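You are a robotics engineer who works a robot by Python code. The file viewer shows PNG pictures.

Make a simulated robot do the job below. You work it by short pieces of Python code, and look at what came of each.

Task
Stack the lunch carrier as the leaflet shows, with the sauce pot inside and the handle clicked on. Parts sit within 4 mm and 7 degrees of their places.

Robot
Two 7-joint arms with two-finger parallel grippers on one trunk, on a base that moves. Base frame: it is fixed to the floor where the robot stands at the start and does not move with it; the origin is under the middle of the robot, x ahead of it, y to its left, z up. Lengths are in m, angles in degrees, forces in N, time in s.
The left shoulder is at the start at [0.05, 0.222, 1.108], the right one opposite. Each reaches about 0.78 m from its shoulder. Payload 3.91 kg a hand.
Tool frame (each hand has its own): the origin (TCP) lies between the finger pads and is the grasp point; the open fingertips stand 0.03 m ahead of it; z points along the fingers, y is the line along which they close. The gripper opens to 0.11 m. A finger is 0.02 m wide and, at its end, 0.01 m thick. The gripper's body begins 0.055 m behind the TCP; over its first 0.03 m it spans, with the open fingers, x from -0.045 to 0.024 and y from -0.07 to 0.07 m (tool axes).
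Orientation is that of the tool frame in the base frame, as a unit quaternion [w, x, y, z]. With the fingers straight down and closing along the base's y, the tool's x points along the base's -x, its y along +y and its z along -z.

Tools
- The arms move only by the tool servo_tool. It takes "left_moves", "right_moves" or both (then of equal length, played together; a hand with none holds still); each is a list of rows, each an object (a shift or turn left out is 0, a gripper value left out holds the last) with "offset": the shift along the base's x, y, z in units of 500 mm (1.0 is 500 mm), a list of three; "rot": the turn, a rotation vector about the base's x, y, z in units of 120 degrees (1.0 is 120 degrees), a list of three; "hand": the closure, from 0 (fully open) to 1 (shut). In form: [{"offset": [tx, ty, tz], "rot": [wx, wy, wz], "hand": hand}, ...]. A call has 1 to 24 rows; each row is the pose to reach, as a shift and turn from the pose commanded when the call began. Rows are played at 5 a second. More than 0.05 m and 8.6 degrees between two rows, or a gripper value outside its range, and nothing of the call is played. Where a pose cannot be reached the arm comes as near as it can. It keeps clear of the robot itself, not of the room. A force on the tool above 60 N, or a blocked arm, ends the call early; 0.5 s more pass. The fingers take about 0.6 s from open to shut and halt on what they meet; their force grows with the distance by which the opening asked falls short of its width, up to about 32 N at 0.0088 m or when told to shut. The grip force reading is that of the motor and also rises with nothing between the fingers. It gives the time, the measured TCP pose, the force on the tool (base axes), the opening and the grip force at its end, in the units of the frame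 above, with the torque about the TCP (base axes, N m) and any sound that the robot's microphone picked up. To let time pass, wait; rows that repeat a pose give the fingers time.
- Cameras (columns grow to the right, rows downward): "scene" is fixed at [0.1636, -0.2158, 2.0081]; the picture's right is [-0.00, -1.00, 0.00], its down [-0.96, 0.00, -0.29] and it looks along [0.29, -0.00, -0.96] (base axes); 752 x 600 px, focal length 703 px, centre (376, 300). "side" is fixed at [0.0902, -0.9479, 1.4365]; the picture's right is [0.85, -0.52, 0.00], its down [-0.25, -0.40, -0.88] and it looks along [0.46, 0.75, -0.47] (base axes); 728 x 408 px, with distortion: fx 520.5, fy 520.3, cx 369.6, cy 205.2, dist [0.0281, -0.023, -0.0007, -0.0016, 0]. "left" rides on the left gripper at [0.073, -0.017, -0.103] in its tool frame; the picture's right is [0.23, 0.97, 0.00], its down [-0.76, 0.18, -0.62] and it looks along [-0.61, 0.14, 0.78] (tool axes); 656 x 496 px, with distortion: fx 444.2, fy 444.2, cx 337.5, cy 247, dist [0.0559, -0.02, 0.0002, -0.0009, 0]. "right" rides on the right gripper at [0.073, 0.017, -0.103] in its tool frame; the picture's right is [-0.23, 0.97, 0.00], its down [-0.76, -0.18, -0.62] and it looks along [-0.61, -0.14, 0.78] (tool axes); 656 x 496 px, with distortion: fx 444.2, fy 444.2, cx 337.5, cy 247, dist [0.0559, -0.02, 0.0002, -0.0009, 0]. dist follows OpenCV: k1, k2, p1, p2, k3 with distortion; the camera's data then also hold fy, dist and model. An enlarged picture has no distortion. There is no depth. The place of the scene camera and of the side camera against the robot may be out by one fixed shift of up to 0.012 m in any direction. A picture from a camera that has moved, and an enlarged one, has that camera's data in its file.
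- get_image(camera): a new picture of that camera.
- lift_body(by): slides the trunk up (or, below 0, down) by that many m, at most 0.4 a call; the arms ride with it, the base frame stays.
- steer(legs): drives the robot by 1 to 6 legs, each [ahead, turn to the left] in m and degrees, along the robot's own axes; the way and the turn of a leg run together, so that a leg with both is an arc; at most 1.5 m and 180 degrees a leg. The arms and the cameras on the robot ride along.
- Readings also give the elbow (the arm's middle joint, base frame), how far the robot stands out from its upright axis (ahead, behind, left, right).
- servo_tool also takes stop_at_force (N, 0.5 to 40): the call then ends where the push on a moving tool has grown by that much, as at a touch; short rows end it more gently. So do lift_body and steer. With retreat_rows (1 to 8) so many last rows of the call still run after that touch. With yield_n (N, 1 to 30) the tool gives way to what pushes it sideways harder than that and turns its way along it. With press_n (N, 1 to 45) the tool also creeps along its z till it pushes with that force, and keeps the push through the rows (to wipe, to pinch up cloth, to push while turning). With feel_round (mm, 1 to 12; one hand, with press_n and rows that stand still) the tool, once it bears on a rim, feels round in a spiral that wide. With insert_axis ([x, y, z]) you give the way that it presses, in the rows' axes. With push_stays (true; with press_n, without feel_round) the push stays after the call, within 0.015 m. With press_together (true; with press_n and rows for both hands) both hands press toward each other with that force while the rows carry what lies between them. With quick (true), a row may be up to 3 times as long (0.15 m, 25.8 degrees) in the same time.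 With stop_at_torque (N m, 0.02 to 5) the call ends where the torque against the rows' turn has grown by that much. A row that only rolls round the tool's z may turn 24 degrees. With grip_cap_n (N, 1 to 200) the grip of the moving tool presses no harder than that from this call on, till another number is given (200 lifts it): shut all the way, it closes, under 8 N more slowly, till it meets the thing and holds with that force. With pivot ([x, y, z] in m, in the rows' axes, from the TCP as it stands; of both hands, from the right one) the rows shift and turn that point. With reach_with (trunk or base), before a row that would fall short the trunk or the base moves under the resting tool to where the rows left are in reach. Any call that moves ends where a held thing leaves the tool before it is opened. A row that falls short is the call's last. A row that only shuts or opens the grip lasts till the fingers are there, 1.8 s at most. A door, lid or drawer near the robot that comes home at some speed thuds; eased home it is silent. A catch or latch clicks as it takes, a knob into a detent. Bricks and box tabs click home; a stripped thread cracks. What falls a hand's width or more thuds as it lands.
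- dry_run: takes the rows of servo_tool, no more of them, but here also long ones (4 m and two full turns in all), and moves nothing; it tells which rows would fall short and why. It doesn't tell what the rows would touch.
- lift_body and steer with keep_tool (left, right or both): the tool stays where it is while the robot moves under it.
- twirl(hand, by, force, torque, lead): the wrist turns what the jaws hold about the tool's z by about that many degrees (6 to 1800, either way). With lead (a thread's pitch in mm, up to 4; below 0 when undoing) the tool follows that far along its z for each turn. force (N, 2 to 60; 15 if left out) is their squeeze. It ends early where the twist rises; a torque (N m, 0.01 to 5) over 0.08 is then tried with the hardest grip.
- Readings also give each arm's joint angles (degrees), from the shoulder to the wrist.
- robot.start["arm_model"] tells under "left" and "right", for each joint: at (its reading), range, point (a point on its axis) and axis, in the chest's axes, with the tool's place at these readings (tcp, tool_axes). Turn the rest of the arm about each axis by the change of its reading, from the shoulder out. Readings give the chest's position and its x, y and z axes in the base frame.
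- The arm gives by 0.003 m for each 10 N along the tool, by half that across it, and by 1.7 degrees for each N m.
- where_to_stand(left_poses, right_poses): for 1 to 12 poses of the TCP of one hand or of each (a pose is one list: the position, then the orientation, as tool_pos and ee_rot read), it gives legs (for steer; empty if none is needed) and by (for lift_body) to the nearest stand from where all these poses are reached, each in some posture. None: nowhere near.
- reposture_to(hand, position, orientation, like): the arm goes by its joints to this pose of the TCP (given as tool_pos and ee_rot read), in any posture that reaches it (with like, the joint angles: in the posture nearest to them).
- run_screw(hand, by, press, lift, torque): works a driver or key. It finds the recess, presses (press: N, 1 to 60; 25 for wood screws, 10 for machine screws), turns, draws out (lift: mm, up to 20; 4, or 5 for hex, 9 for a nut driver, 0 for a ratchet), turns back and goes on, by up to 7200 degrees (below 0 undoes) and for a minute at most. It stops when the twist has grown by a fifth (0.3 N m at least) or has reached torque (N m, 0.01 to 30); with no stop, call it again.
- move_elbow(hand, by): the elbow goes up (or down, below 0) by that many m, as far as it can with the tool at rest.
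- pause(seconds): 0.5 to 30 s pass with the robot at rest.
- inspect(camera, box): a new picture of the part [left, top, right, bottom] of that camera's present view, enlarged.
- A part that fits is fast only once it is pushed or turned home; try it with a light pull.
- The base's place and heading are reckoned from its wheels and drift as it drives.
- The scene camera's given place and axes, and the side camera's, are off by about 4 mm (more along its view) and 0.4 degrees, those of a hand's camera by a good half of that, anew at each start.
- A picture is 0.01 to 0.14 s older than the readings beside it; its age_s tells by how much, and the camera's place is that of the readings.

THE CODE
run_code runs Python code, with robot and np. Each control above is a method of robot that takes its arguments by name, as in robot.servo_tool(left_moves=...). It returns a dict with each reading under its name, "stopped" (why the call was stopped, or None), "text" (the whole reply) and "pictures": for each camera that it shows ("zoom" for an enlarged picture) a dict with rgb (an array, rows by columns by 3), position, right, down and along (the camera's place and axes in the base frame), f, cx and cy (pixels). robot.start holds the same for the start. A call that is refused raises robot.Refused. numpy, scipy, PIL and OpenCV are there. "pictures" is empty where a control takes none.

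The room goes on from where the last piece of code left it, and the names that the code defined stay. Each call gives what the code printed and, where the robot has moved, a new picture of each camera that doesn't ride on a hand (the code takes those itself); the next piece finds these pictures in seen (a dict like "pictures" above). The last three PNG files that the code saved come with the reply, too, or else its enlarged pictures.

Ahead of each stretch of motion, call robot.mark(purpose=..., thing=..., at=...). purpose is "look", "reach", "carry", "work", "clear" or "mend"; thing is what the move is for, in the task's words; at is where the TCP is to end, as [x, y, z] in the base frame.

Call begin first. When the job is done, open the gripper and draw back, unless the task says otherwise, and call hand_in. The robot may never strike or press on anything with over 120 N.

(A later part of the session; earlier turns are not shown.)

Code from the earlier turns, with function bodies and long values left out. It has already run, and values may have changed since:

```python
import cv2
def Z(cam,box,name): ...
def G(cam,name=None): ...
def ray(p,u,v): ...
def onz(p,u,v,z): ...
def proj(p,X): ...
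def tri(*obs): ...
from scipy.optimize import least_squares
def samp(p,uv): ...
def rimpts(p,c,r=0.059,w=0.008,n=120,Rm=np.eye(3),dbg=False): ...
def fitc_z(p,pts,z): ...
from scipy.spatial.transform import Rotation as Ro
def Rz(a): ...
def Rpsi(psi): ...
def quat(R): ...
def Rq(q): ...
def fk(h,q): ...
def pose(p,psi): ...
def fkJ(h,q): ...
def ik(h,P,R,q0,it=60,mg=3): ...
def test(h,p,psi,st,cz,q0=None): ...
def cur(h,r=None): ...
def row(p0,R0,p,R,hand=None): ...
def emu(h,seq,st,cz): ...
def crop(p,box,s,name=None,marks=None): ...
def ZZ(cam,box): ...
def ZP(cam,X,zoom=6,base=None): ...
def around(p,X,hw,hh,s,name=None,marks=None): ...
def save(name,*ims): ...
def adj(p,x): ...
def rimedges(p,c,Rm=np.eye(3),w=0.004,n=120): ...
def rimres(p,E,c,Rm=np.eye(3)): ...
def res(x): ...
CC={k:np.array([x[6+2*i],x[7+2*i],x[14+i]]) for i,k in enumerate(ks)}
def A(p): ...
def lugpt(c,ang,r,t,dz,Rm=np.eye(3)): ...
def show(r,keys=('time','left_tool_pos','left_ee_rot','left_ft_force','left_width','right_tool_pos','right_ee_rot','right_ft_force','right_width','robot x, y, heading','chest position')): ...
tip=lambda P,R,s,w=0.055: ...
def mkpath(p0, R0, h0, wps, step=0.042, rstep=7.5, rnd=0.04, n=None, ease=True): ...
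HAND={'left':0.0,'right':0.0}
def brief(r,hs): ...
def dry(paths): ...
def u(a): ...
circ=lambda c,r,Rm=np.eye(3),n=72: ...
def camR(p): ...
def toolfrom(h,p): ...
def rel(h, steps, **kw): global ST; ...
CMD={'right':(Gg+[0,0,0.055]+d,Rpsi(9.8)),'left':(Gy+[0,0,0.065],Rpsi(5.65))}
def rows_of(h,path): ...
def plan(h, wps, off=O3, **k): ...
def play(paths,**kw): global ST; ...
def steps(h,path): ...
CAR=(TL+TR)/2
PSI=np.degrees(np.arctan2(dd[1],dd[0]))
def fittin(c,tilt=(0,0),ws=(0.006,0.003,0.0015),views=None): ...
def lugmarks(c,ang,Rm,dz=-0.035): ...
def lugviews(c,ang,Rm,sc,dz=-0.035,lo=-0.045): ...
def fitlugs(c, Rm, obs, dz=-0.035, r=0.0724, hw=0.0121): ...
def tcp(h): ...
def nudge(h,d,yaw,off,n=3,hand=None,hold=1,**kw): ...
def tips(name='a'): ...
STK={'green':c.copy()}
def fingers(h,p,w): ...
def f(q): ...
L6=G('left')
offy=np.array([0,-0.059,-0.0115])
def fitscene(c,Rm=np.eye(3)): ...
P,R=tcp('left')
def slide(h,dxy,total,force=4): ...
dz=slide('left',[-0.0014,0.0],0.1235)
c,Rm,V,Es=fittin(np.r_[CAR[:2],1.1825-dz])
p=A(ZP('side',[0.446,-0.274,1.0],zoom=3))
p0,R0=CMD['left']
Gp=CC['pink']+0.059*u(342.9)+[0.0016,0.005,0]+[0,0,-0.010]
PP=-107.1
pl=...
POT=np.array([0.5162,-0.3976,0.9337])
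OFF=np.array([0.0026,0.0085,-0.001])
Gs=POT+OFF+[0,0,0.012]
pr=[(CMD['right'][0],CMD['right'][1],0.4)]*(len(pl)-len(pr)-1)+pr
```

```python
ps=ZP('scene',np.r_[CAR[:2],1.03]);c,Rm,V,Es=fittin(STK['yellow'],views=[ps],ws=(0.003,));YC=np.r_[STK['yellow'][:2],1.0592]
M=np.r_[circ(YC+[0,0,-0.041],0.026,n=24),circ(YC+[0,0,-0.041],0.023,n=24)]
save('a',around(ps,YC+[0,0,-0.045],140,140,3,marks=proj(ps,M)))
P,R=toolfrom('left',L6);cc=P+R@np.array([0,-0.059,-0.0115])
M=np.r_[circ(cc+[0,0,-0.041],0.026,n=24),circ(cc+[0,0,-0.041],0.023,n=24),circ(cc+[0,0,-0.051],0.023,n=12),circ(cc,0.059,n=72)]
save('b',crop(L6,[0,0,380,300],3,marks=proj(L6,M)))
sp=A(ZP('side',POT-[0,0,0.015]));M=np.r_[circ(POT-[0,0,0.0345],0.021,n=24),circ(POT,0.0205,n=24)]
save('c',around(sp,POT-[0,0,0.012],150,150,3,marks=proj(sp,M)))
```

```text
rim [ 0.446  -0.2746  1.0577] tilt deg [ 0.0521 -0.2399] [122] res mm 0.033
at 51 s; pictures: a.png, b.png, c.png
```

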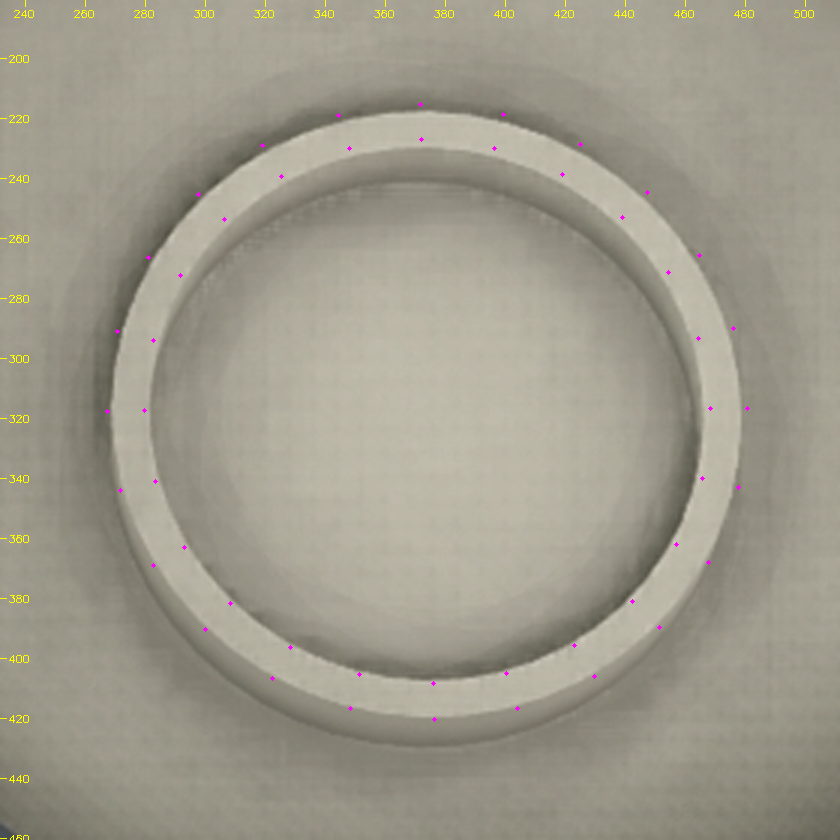

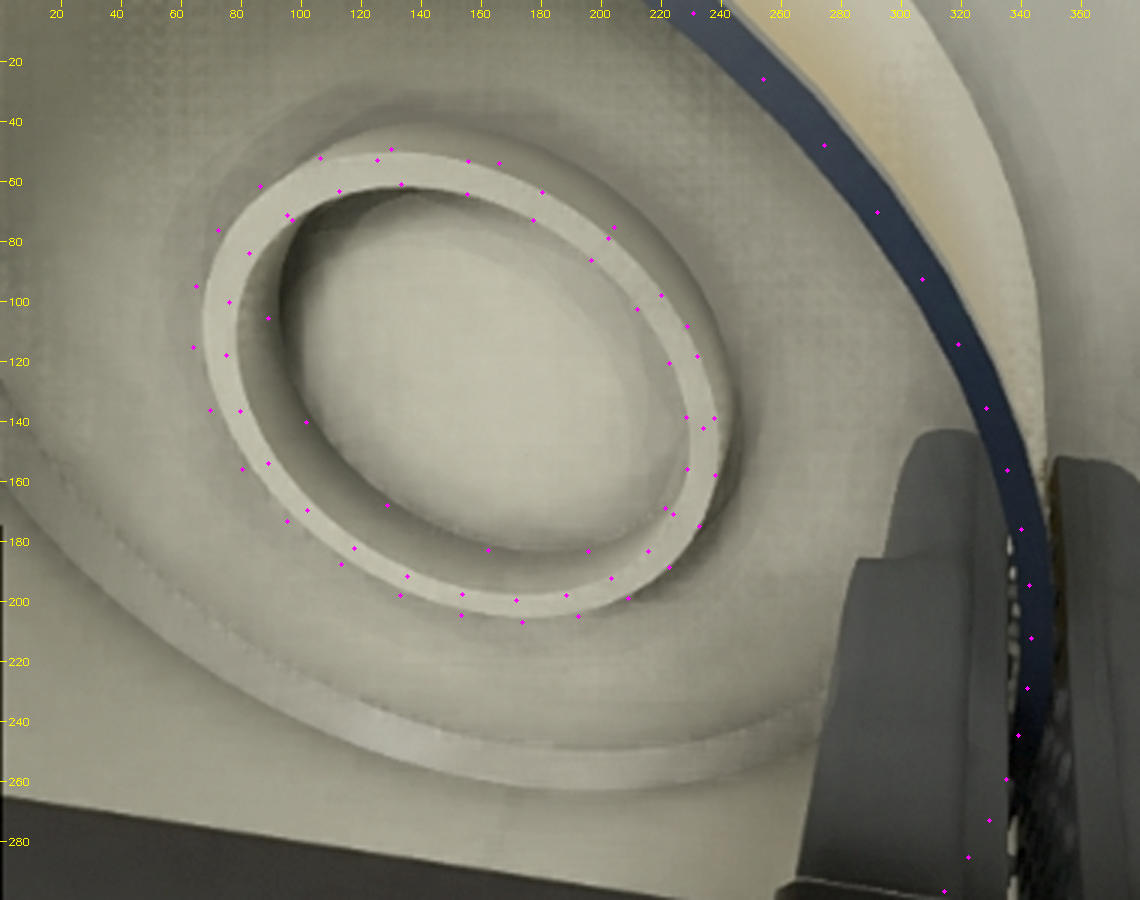

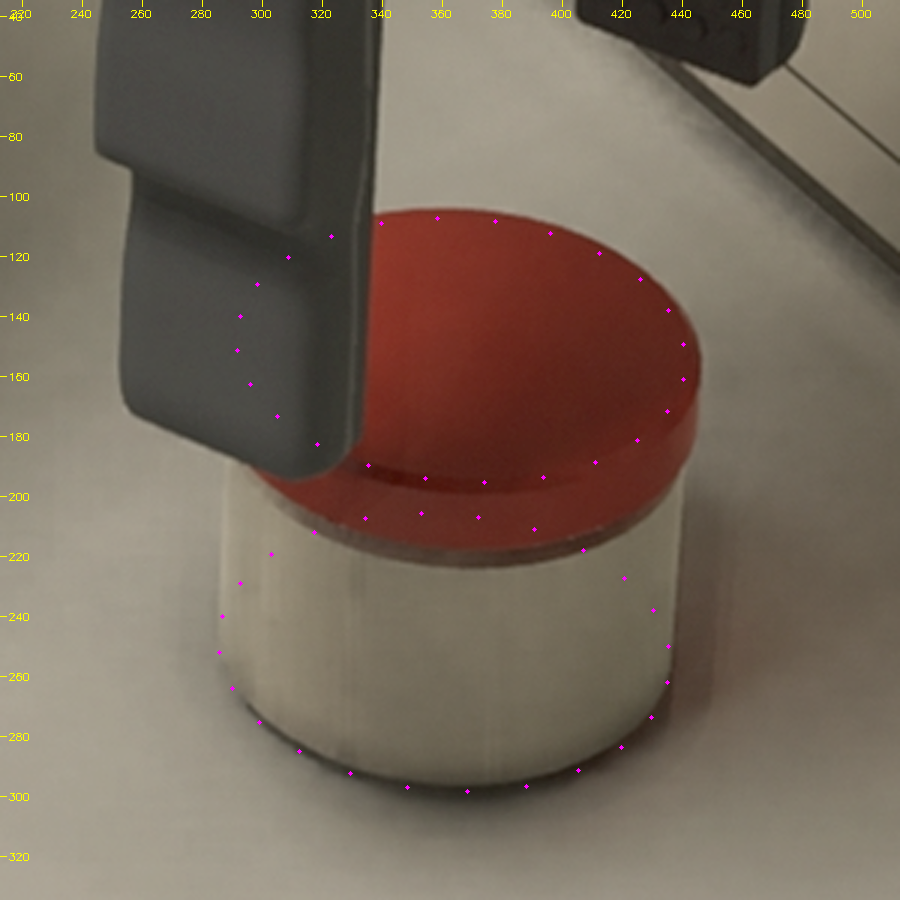

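```python
p0,R0=CMD['right']
pa=[(p0+[0.0003,0.0003,-z],R0,g) for z,g in((0.012,0.42),(0.026,0.46),(0.034,0.5),(0.035,0.55),(0.035,1.0))]
r=play({'right':pa},grip_cap_n=20)
R8=G('right')
sp=A(ZP('side',POT-[0,0,0.015]));M=np.r_[circ(POT-[0,0,0.0345],0.021,n=24),circ(POT,0.0205,n=24)]
save('a',around(sp,POT-[0,0,0.012],150,150,2,marks=proj(sp,M)),crop(R8,[190,30,490,330],2))
P,R=toolfrom('right',R8);print(P,R.T@(POT+OFF-P))
```

```text
right cmd [ 0.5191 -0.3888  0.9447] err mm [-2.3  0.  -1.2]
t 52.8 stopped: None
right [ 0.5168 -0.3888  0.9435] psi 111.76 z-axis [-0.0056 -0.0011 -1.    ] F [0.3, 0.2, -0.3] T [0.0, -0.04, 0.03] w 0.0431 g 18.5
  | right joints allow a turn about the tool's z of: [250.0, -100.0]
  | chest position: [0.1004, -0.1144, 1.1581]
[ 0.5177 -0.3907  0.9437] [-0.0011 -0.0017  0.011 ]
at 53 s; pictures: scene, side, a.png
```

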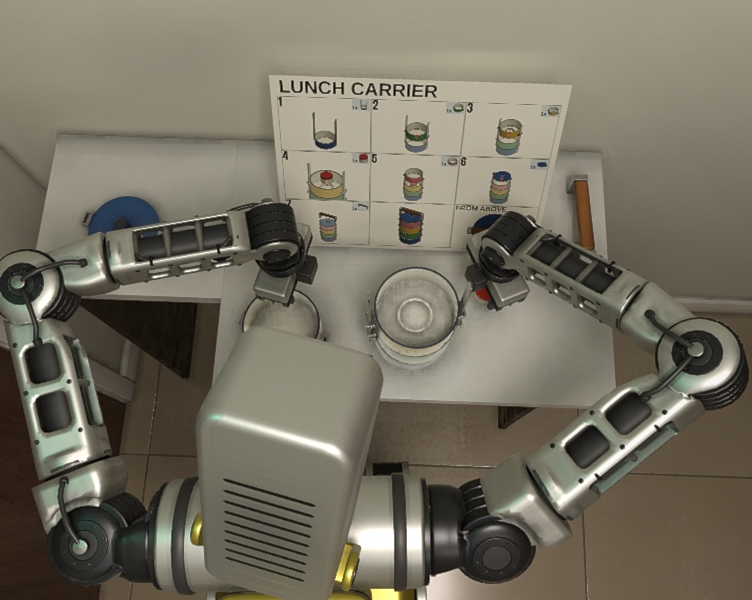

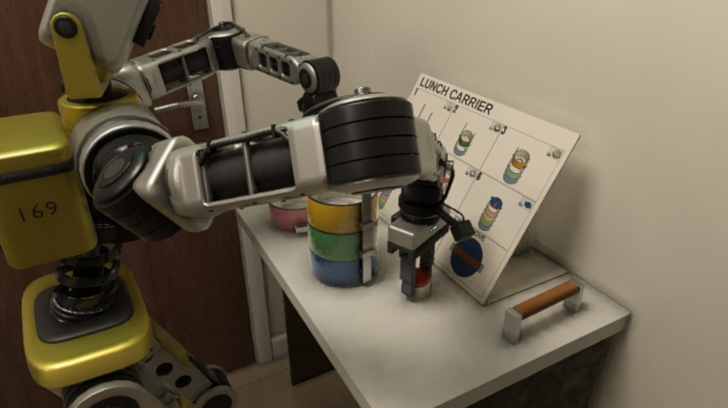

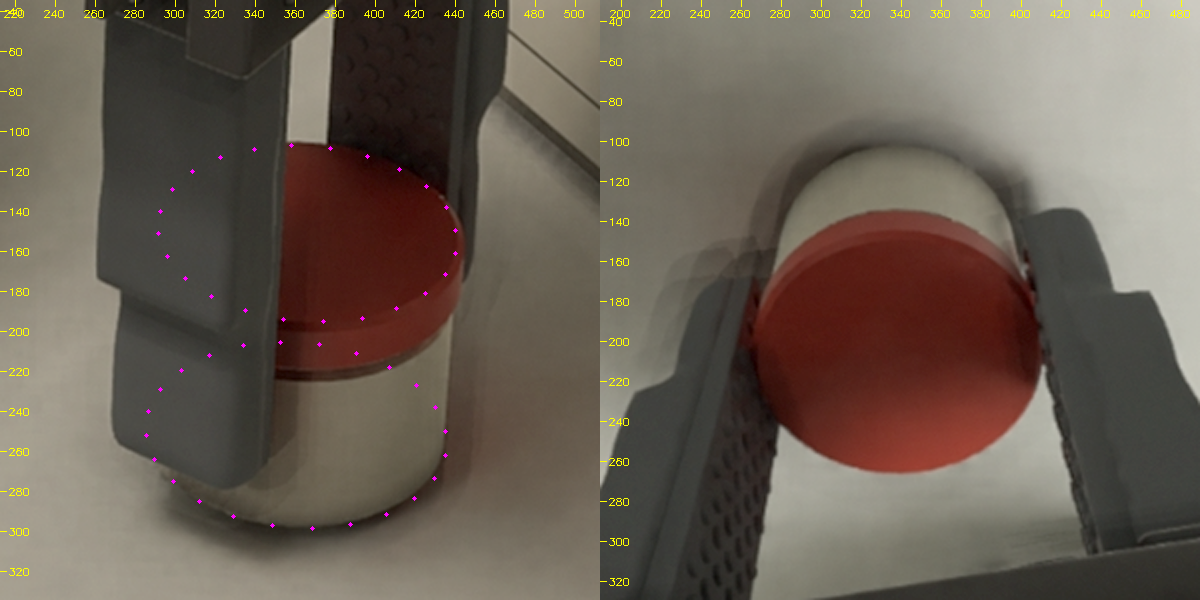

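```python
p0,R0=CMD['right']
hv=np.r_[YC[:2]+OFF[:2]+[0.0003,-0.0008],1.074]
pa=plan('right',[(p0+[0.004,-0.002,0.06],R0,1),([0.535,-0.385,1.135],Rpsi(106),1),([0.53,-0.275,1.14],Rpsi(92),1),(np.r_[hv[:2],1.135],Rpsi(84),1),(hv,Rpsi(84),1)],step=0.03,rnd=0.04)
pa+=[pa[-1]]
print(np.array([p for p,R,g in pa]))
if dry({'right':pa}):
    robot.mark(purpose='carry',thing='sauce pot',at=[hv[0],hv[1],1.053])
    r=play({'right':pa})
    R9=G('right');P,R=toolfrom('right',R9);print(P,(P-hv)*1e3)
    ps=ZP('scene',np.r_[CAR[:2],1.03])
    save('a',crop(R9,[130,0,560,330],2.5));save('b',crop(ps,[100,50,650,550],2))
```

```text
[[ 0.5201 -0.3893  0.96  ]
 [ 0.522  -0.3901  0.9878]
 [ 0.5242 -0.39    1.0156]
 [ 0.5266 -0.3891  1.0434]
 [ 0.5292 -0.3878  1.0711]
 [ 0.5317 -0.3864  1.0988]
 [ 0.5336 -0.3765  1.1243]
 [ 0.5335 -0.352   1.1362]
 [ 0.5322 -0.3241  1.1378]
 [ 0.5283 -0.2967  1.1388]
 [ 0.5102 -0.2764  1.1386]
 [ 0.4832 -0.2703  1.1369]
 [ 0.4577 -0.2677  1.1272]
 [ 0.4486 -0.2667  1.1019]
 [ 0.4486 -0.2667  1.0824]
 [ 0.4486 -0.2667  1.074 ]
 [ 0.4486 -0.2667  1.074 ]]
17 rows: every row is in reach
right cmd [ 0.4486 -0.2667  1.074 ] err mm [-0.6964 -1.2512 -0.1   ]
t 56.6 stopped: None
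right [ 0.4479 -0.268   1.0739] psi 83.84 z-axis [ 0.0002  0.0028 -1.    ] F [-0.2, -0.4, -0.5] T [0.03, 0.0, 0.02] w 0.0431 g 19.0
  | right joints allow a turn about the tool's z of: [190.0, -160.0]
  | chest position: [0.1005, -0.1145, 1.1582]
[ 0.4489 -0.2681  1.0739] [ 0.3029 -1.3352 -0.1422]
at 57 s; pictures: scene, side, a.png, b.png
```

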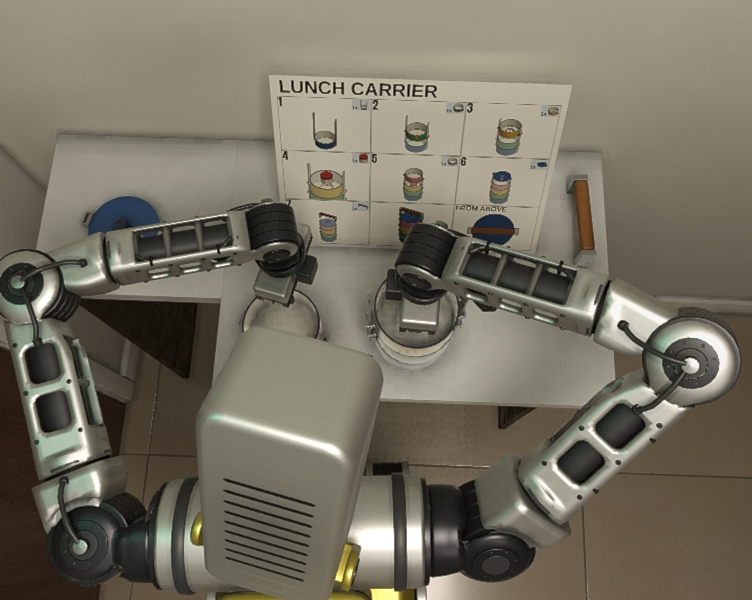

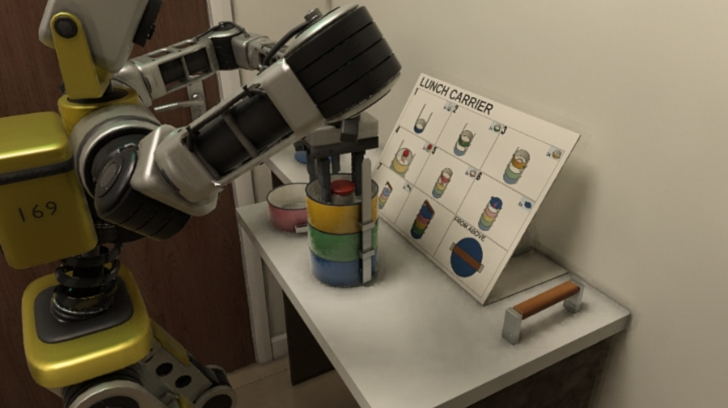

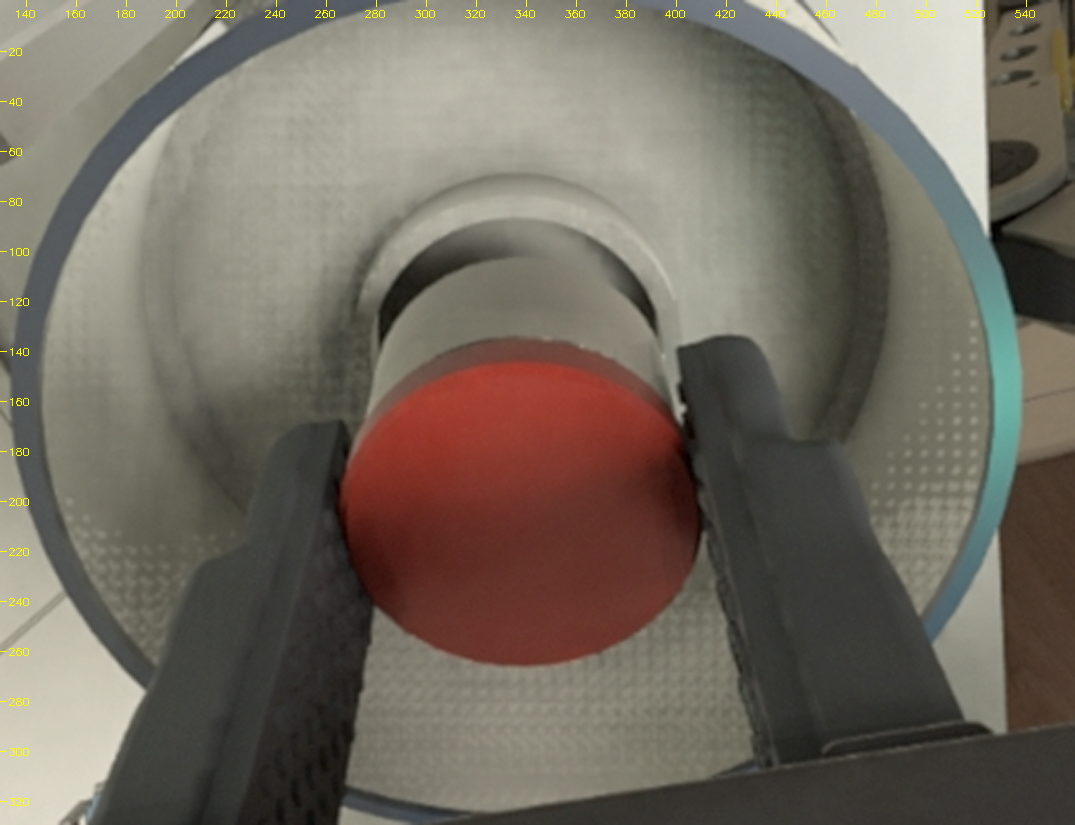

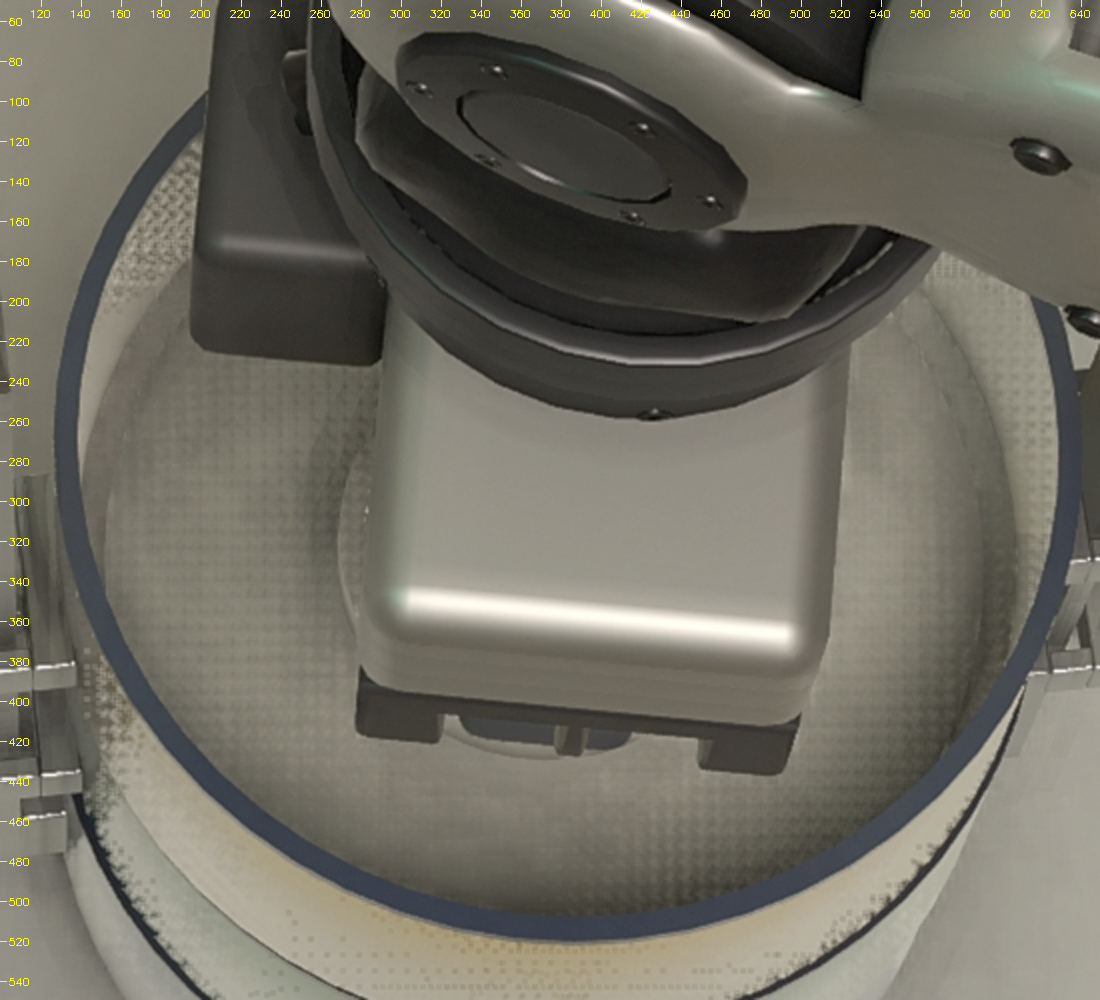

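```python
ph=ZZ('right',[120,0,560,333]);ch=YC+OFF
for w in(0.004,0.002):
    E=rimedges(ph,ch,w=w);s=least_squares(lambda q:rimres(ph,E,q)/0.0002,ch,loss='cauchy',x_scale=1e-3);ch=s.x
print('rim',ch,len(E),np.median(abs(s.fun))*0.2)
def redfit(p,c,r=0.022,fixz=None):
    im=p['rgb'].astype(int);m=((im[...,0]>1.7*im[...,1])&(im[...,0]>45)).astype(np.uint8)
    m=cv2.morphologyEx(m,cv2.MORPH_OPEN,np.ones((3,3),np.uint8))
    n,lab,st,ce=cv2.connectedComponentsWithStats(m);uv=proj(p,c)[0]
    k=1+np.argmin(np.linalg.norm(ce[1:]-uv,axis=1)+1e4*(st[1:,4]<500))
    pts=max(cv2.findContours((lab==k).astype(np.uint8),cv2.RETR_EXTERNAL,cv2.CHAIN_APPROX_NONE)[0],key=len)[:,0].astype(float)
    P=np.array([onz(p,a,b,c[2]) for a,b in pts]);v=np.r_[(c-p['position'])[:2]];v/=np.linalg.norm(v)
    e=P[:,:2]-c[:2];far=(e@v)/np.linalg.norm(e,axis=1)>0.05
    E=np.c_[pts[far],np.full(far.sum(),r-0.0001)]
    if fixz: s=least_squares(lambda q:rimres(p,E,[q[0],q[1],fixz])/0.0002,c[:2],loss='cauchy',x_scale=1e-3);return np.r_[s.x,fixz],E
    s=least_squares(lambda q:rimres(p,E,q)/0.0002,c,loss='cauchy',x_scale=1e-3);return s.x,E
cp,E2=redfit(ph,P+[0,0,-0.012]);print('cap',cp,(ch-cp)*1e3)
cp2,E2=redfit(ph,P+[0,0,-0.012],fixz=ch[2]+(P[2]-0.9437+0.9327-1.0592));print('cap',cp2,(ch-cp2)*1e3)
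sp=A(ZP('side',YC));top=np.r_[YC[:2],0.9337+P[2]-0.9437]
save('a',crop(ph,[0,0,656,496],1.4,marks=np.r_[E[:,:2],E2[::10,:2]]))
save('b',around(sp,top,130,110,3.5,marks=proj(sp,circ(top-[0,0,0.001],0.022,n=24))))
```

```text
rim [ 0.4499 -0.2663  1.0596] 40 0.03673267906059713
cap [ 0.4502 -0.2624  1.0589] [-0.2897 -3.9144  0.6903]
cap [ 0.4491 -0.2661  1.0632] [ 0.7706 -0.1811 -3.6578]
at 57 s; pictures: a.png, b.png
```

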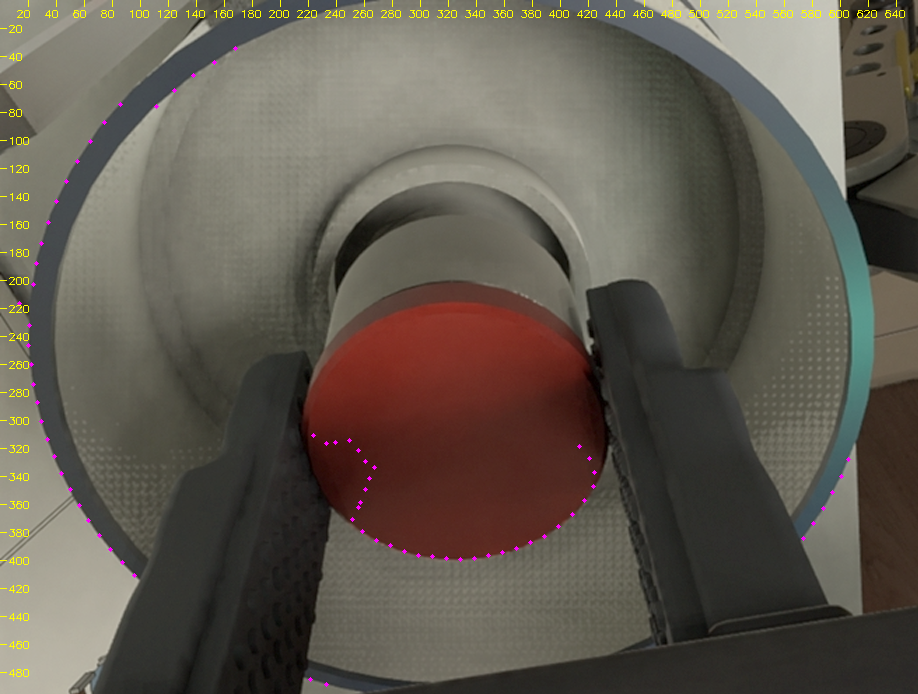

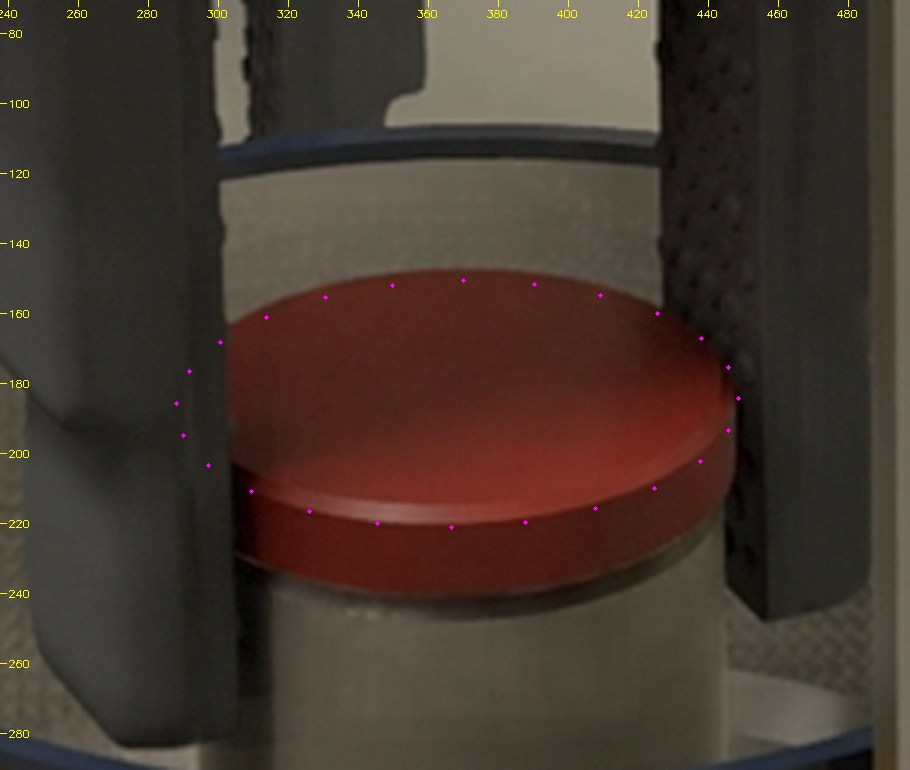

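```python
p0,R0=CMD['right']
pa=[(p0+[0.0004,0,-z],R0,1) for z in(0.006,0.012,0.016,0.019,0.0215,0.024,0.027)]
r=play({'right':pa},stop_at_force=3)
CMD['right']=(np.r_[pa[-1][0][:2],cur('right')[0][2]],R0) if r['stopped'] else CMD['right']
R10=G('right');P,R=toolfrom('right',R10);print(P,'pot top',0.9337+P[2]-0.9437)
save('a',crop(R10,[130,0,560,330],2.5))
```

```text
right cmd [ 0.449  -0.2667  1.047 ] err mm [-1.8964 -0.6512  5.7   ]
t 58.6 stopped: stopped in row 7 (right hand): the force on the tool changed by as much as was asked; the commanded pose now lies on the row's line, as far along as the tool got
right [ 0.4471 -0.2674  1.0527] psi 83.84 z-axis [ 0.  0. -1.] F [0.0, -0.1, 0.7] T [-0.02, 0.05, -0.04] w 0.0431 g 18.4
  | right joints allow a turn about the tool's z of: [190.0, -160.0]
  | chest position: [0.1004, -0.1144, 1.1581]
  | stopped in row 7 (right hand): the force on the tool changed by as much as was asked; the commanded pose now lies on the row's line, as far along as the tool got
[ 0.4476 -0.2666  1.0518] pot top 1.0418140373889255
at 59 s; pictures: scene, side, a.png
```

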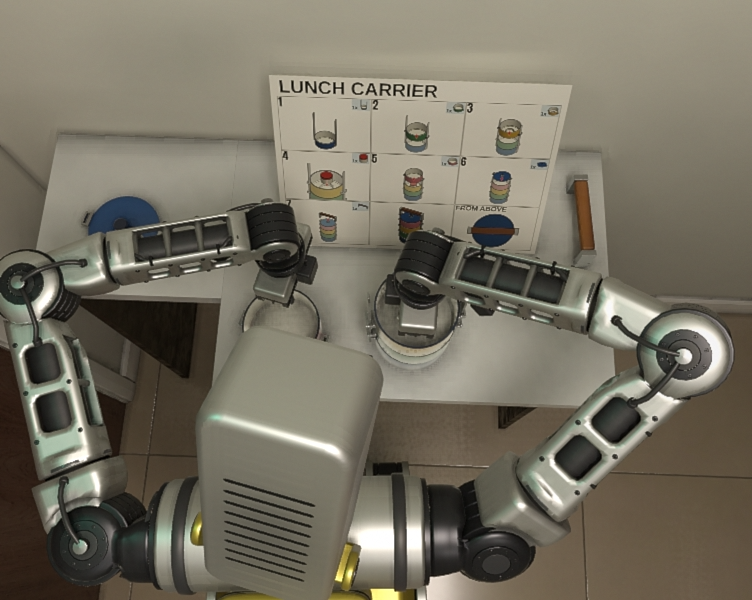

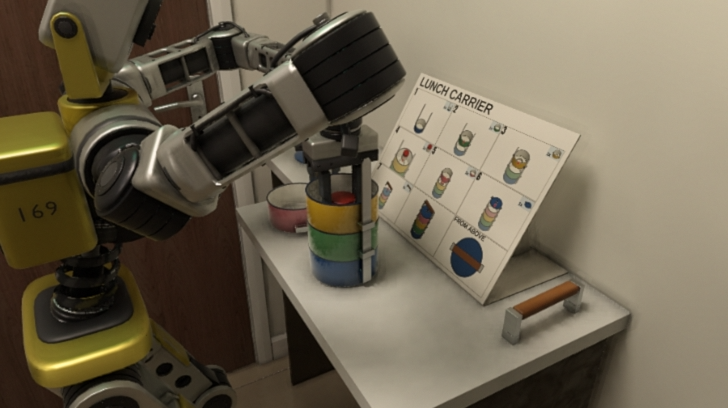

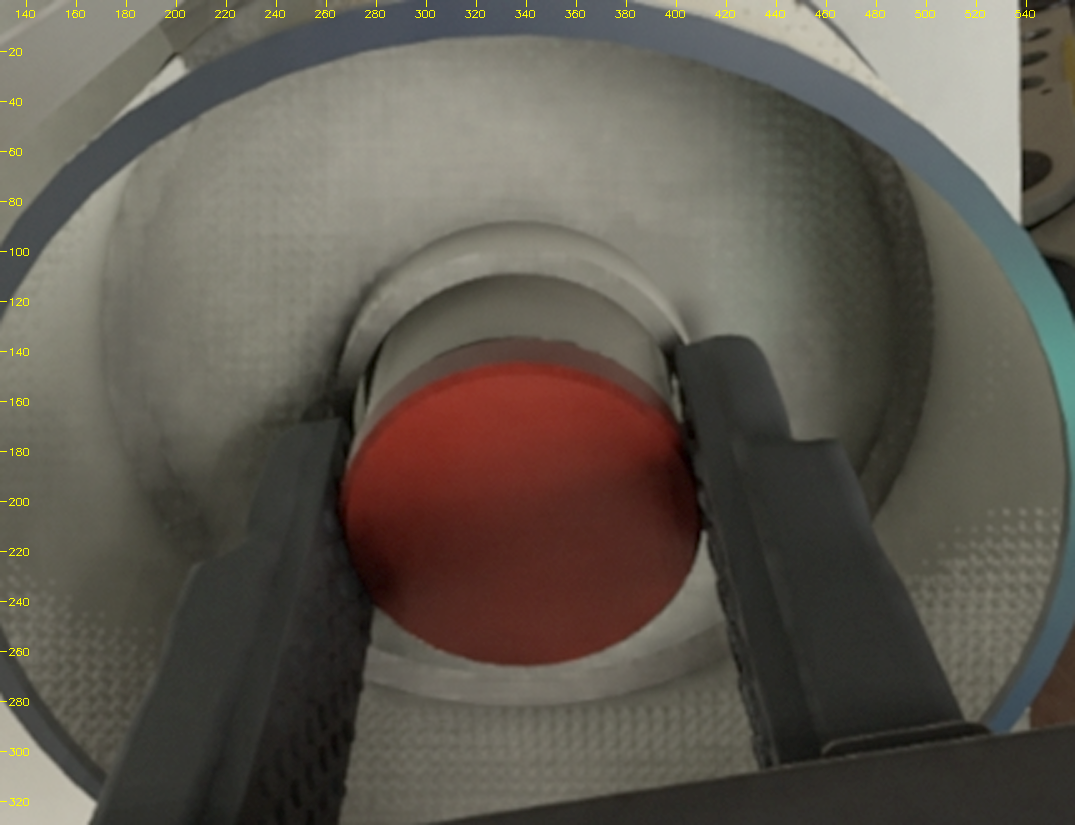

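```python
p=ZZ('left',[0,0,656,496]);cq=CC['pink']+[0.0016,0.005,0]
for w in(0.004,0.002):
    E=rimedges(p,cq,w=w);s=least_squares(lambda q:rimres(p,E,q)/0.0003,cq,loss='cauchy',x_scale=1e-3);cq=s.x
print(len(E),cq-CC['pink'],tcp('left')[0])
Gp=np.r_[cq[:2],0.9543]+0.059*u(342.9)+[0,0,-0.0095];print(Gp,CMD['left'][0])
HC=np.array([0.6347,-0.5605,0.950]);Gh=HC+OFF+[0,0,0.002]
p0,R0=CMD['right'];HAND['right']=0.45
pr=[(p0,R0,0.52),(p0+[0,0,0.002],R0,0.45)]+plan('right',[(p0+[0,0,0.145],R0,0.45),([0.53,-0.43,1.2],Rpsi(45),0.5),(Gh+[-0.01,-0.008,0.17],Rpsi(2),0.55),(Gh+[0,0,0.10],Rpsi(0.36),0.55),(Gh+[0,0,0.05],Rpsi(0.36),0.55)],rnd=0.04)
l0,RL=CMD['left']
pl=[(l0+(Gp-l0)*[min(1,2*t),min(1,2*t),t],RL,g) for t,g in((0.1,.68),(0.3,.68),(0.55,.68),(0.78,.68),(0.93,.72),(1,.76),(1,.85),(1,1))]
pl=[(l0,RL,0.68)]*(len(pr)-len(pl)-3)+pl
print(steps('right',pr));print(np.array([p for p,R,g in pr]))
assert np.linalg.norm((Gp-l0)[:2])<0.004
if dry({'right':pr,'left':pl}):
    robot.mark(purpose='clear',thing='sauce pot',at=list(pr[-1][0]))
    r=play({'right':pr,'left':pl},grip_cap_n=200)
    L8=G('left');R11=G('right');save('a',crop(L8,[0,0,656,496],1),crop(R11,[0,0,656,496],1))
    ps=ZP('scene',np.r_[CAR[:2],1.05]);save('b',crop(ps,[0,0,752,600],1.2,marks=proj(ps,circ(np.r_[YC[:2],1.0412],0.022,n=24))))
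```

```text
53 [0.0031 0.0066 0.0008] [ 0.5074 -0.0821  1.0047]
[ 0.5093 -0.0804  0.9448] [ 0.5079 -0.0819  1.0043]
(np.float64(0.04177159157217125), np.float64(7.459212780744892))
[[ 0.449  -0.2667  1.0527]
 [ 0.449  -0.2667  1.0547]
 [ 0.449  -0.2667  1.0757]
 [ 0.449  -0.2667  1.1174]
 [ 0.449  -0.2668  1.1592]
 [ 0.4573 -0.2834  1.1938]
 [ 0.4728 -0.3146  1.1984]
 [ 0.4883 -0.3459  1.1988]
 [ 0.5037 -0.3771  1.1993]
 [ 0.5193 -0.4079  1.199 ]
 [ 0.5354 -0.4354  1.1933]
 [ 0.552  -0.4594  1.1821]
 [ 0.5689 -0.482   1.1684]
 [ 0.5858 -0.5045  1.1547]
 [ 0.6027 -0.5271  1.141 ]
 [ 0.62   -0.5486  1.1221]
 [ 0.6326 -0.5558  1.0842]
 [ 0.6368 -0.5524  1.0428]
 [ 0.6373 -0.552   1.0135]
 [ 0.6373 -0.552   1.001 ]]
20 rows: every row is in reach
right cmd [ 0.6373 -0.552   1.001 ] err mm [-2.   0.3 -2.5]
left cmd [ 0.5093 -0.0804  0.9448] err mm [-1.048  -0.6447  2.7   ]
t 63.0 stopped: None
right [ 0.6353 -0.5517  0.9985] psi 0.23 z-axis [ 0.  0. -1.] F [-0.4, 0.4, 0.0] T [0.02, 0.0, -0.01] w 0.0505 g 0.0
left [ 0.5083 -0.081   0.9475] psi -106.99 z-axis [ 0.  0. -1.] F [0.4, 0.9, 2.1] T [-0.03, 0.11, -0.04] w 0.004 g 31.7
  | left joints allow a turn about the tool's z of: [140.0, -200.0]
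  | right joints allow a turn about the tool's z of: [180.0, -170.0]
  | chest position: [0.1003, -0.1145, 1.1583]
at 63 s; pictures: scene, side, a.png, b.png
```

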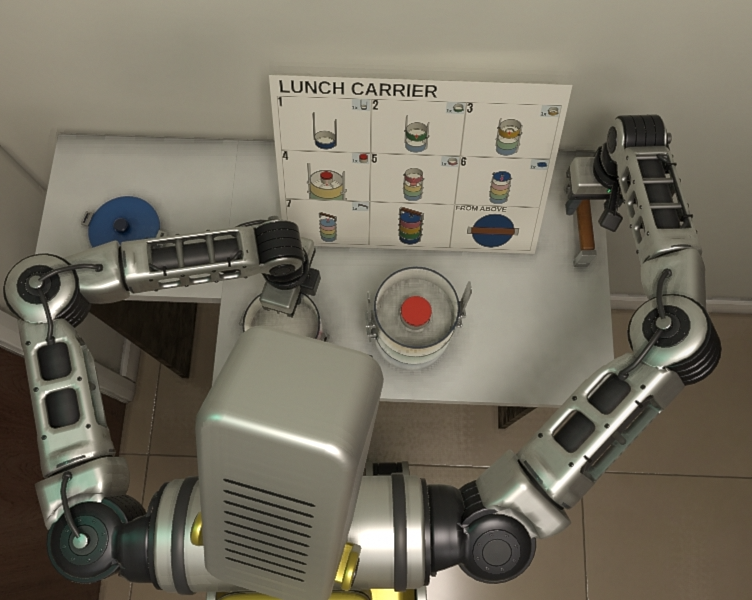

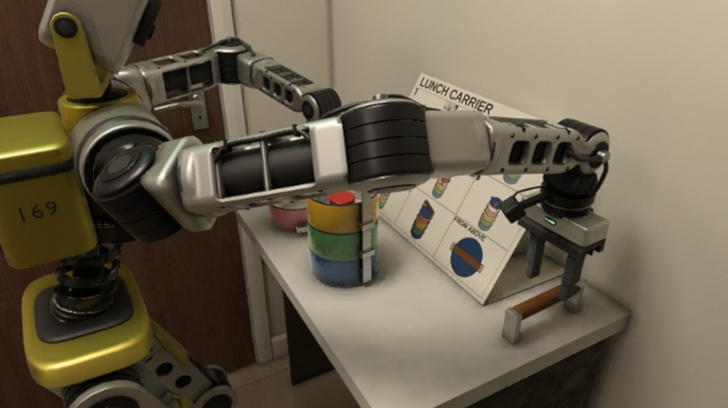

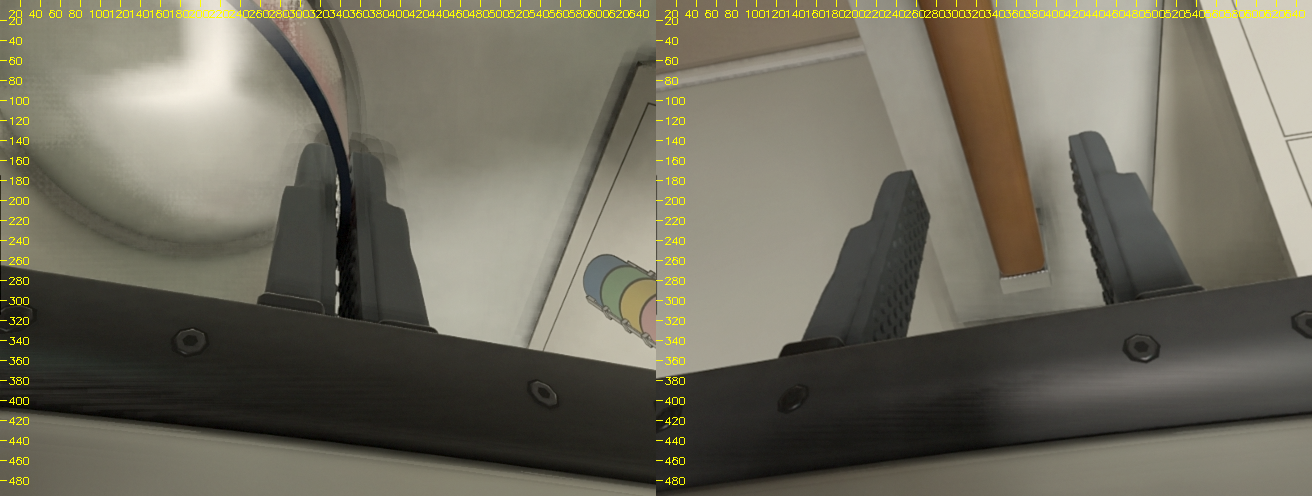

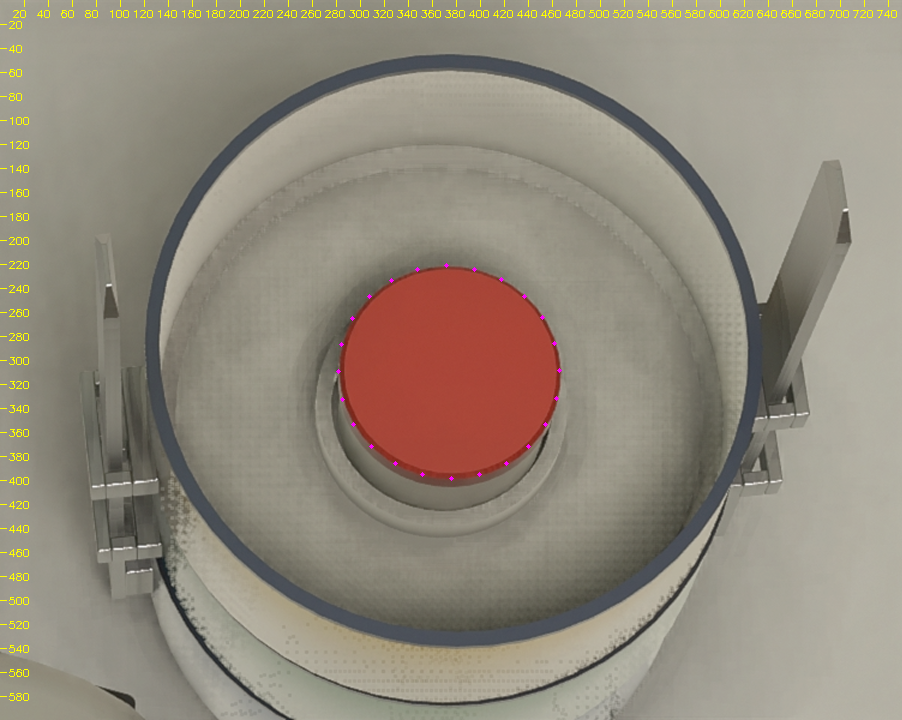

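```python
sc,a,b=tips('c')
offp=np.array([0,-0.059,-0.0085])
c0=CMD['left'][0]+CMD['left'][1]@offp
hov=CAR+[0.0018,0.006,0]+[0,0,0.055+0.005]
PY=PSI-180
p0,R0=CMD['left']
pa=plan('left',[(c0+[0,0,0.08],Rpsi(PP),1),([c0[0],c0[1]-0.01,1.215],Rpsi(-97),1),([hov[0],hov[1]+0.03,1.215],Rpsi(PY-2),1),(hov,Rpsi(PY),1)],off=offp,step=0.029,rstep=6,rnd=0.045)
pa=[(p0+[0,0,0.005],R0,1)]+pa+[pa[-1]]
print(steps('left',pa));print(np.array([p+R@offp for p,R,g in pa]))
if dry({'left':pa}):
    robot.mark(purpose='carry',thing='pink tin',at=[0.506,-0.262,1.103])
    r=play({'left':pa})
    if not r['stopped']:
        c,Rm,p=fitscene(hov-[0.0018,0.006,0]);sd=lugviews(c,PSI,Rm,p);print((CAR-c)*1e3)
        P,R=tcp('left');print(P,(P-CMD['left'][0])*1e3,np.degrees(Ro.from_matrix(R@CMD['left'][1].T).as_rotvec()))
```

```text
(np.float64(0.02869511788909174), np.float64(2.3441925419059184))
[[ 0.453  -0.063   0.9583]
 [ 0.453  -0.063   0.9691]
 [ 0.453  -0.063   0.9978]
 [ 0.453  -0.0634  1.0265]
 [ 0.453  -0.0644  1.0551]
 [ 0.453  -0.0658  1.0838]
 [ 0.453  -0.0674  1.1125]
 [ 0.453  -0.0689  1.1411]
 [ 0.453  -0.0705  1.1698]
 [ 0.4528 -0.0782  1.1971]
 [ 0.4521 -0.1012  1.213 ]
 [ 0.4512 -0.1297  1.215 ]
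 [ 0.4502 -0.1584  1.215 ]
 [ 0.4493 -0.1871  1.215 ]
 [ 0.4485 -0.2157  1.2142]
 [ 0.4478 -0.2439  1.2091]
 [ 0.4477 -0.2612  1.199 ]
 [ 0.4477 -0.2682  1.1941]
 [ 0.4477 -0.2682  1.1941]]
19 rows: every row is in reach
left cmd [ 0.5064 -0.2622  1.1856] err mm [-0.2919 -1.4269  1.3665]
t 67.3 stopped: None
left [ 0.5061 -0.2636  1.187 ] psi -84.16 z-axis [ 0.0042  0.0016 -1.    ] F [-0.7, 0.2, -2.1] T [0.03, -0.1, 0.0] w 0.004 g 32.0
  | left joints allow a turn about the tool's z of: [150.0, -70.0]
  | chest position: [0.1005, -0.1146, 1.158]
rim [ 0.4461 -0.2773  1.195 ] tilt deg [ 0.204 -0.522] [106] res mm 0.037
[ -0.2304   3.0482 -60.8999]
[ 0.506  -0.2626  1.1876] [-0.3655 -0.4626  1.9703] [ 0.2529 -0.2692 -0.0566]
at 67 s; pictures: scene, side, c.png, a.png, b.png
```

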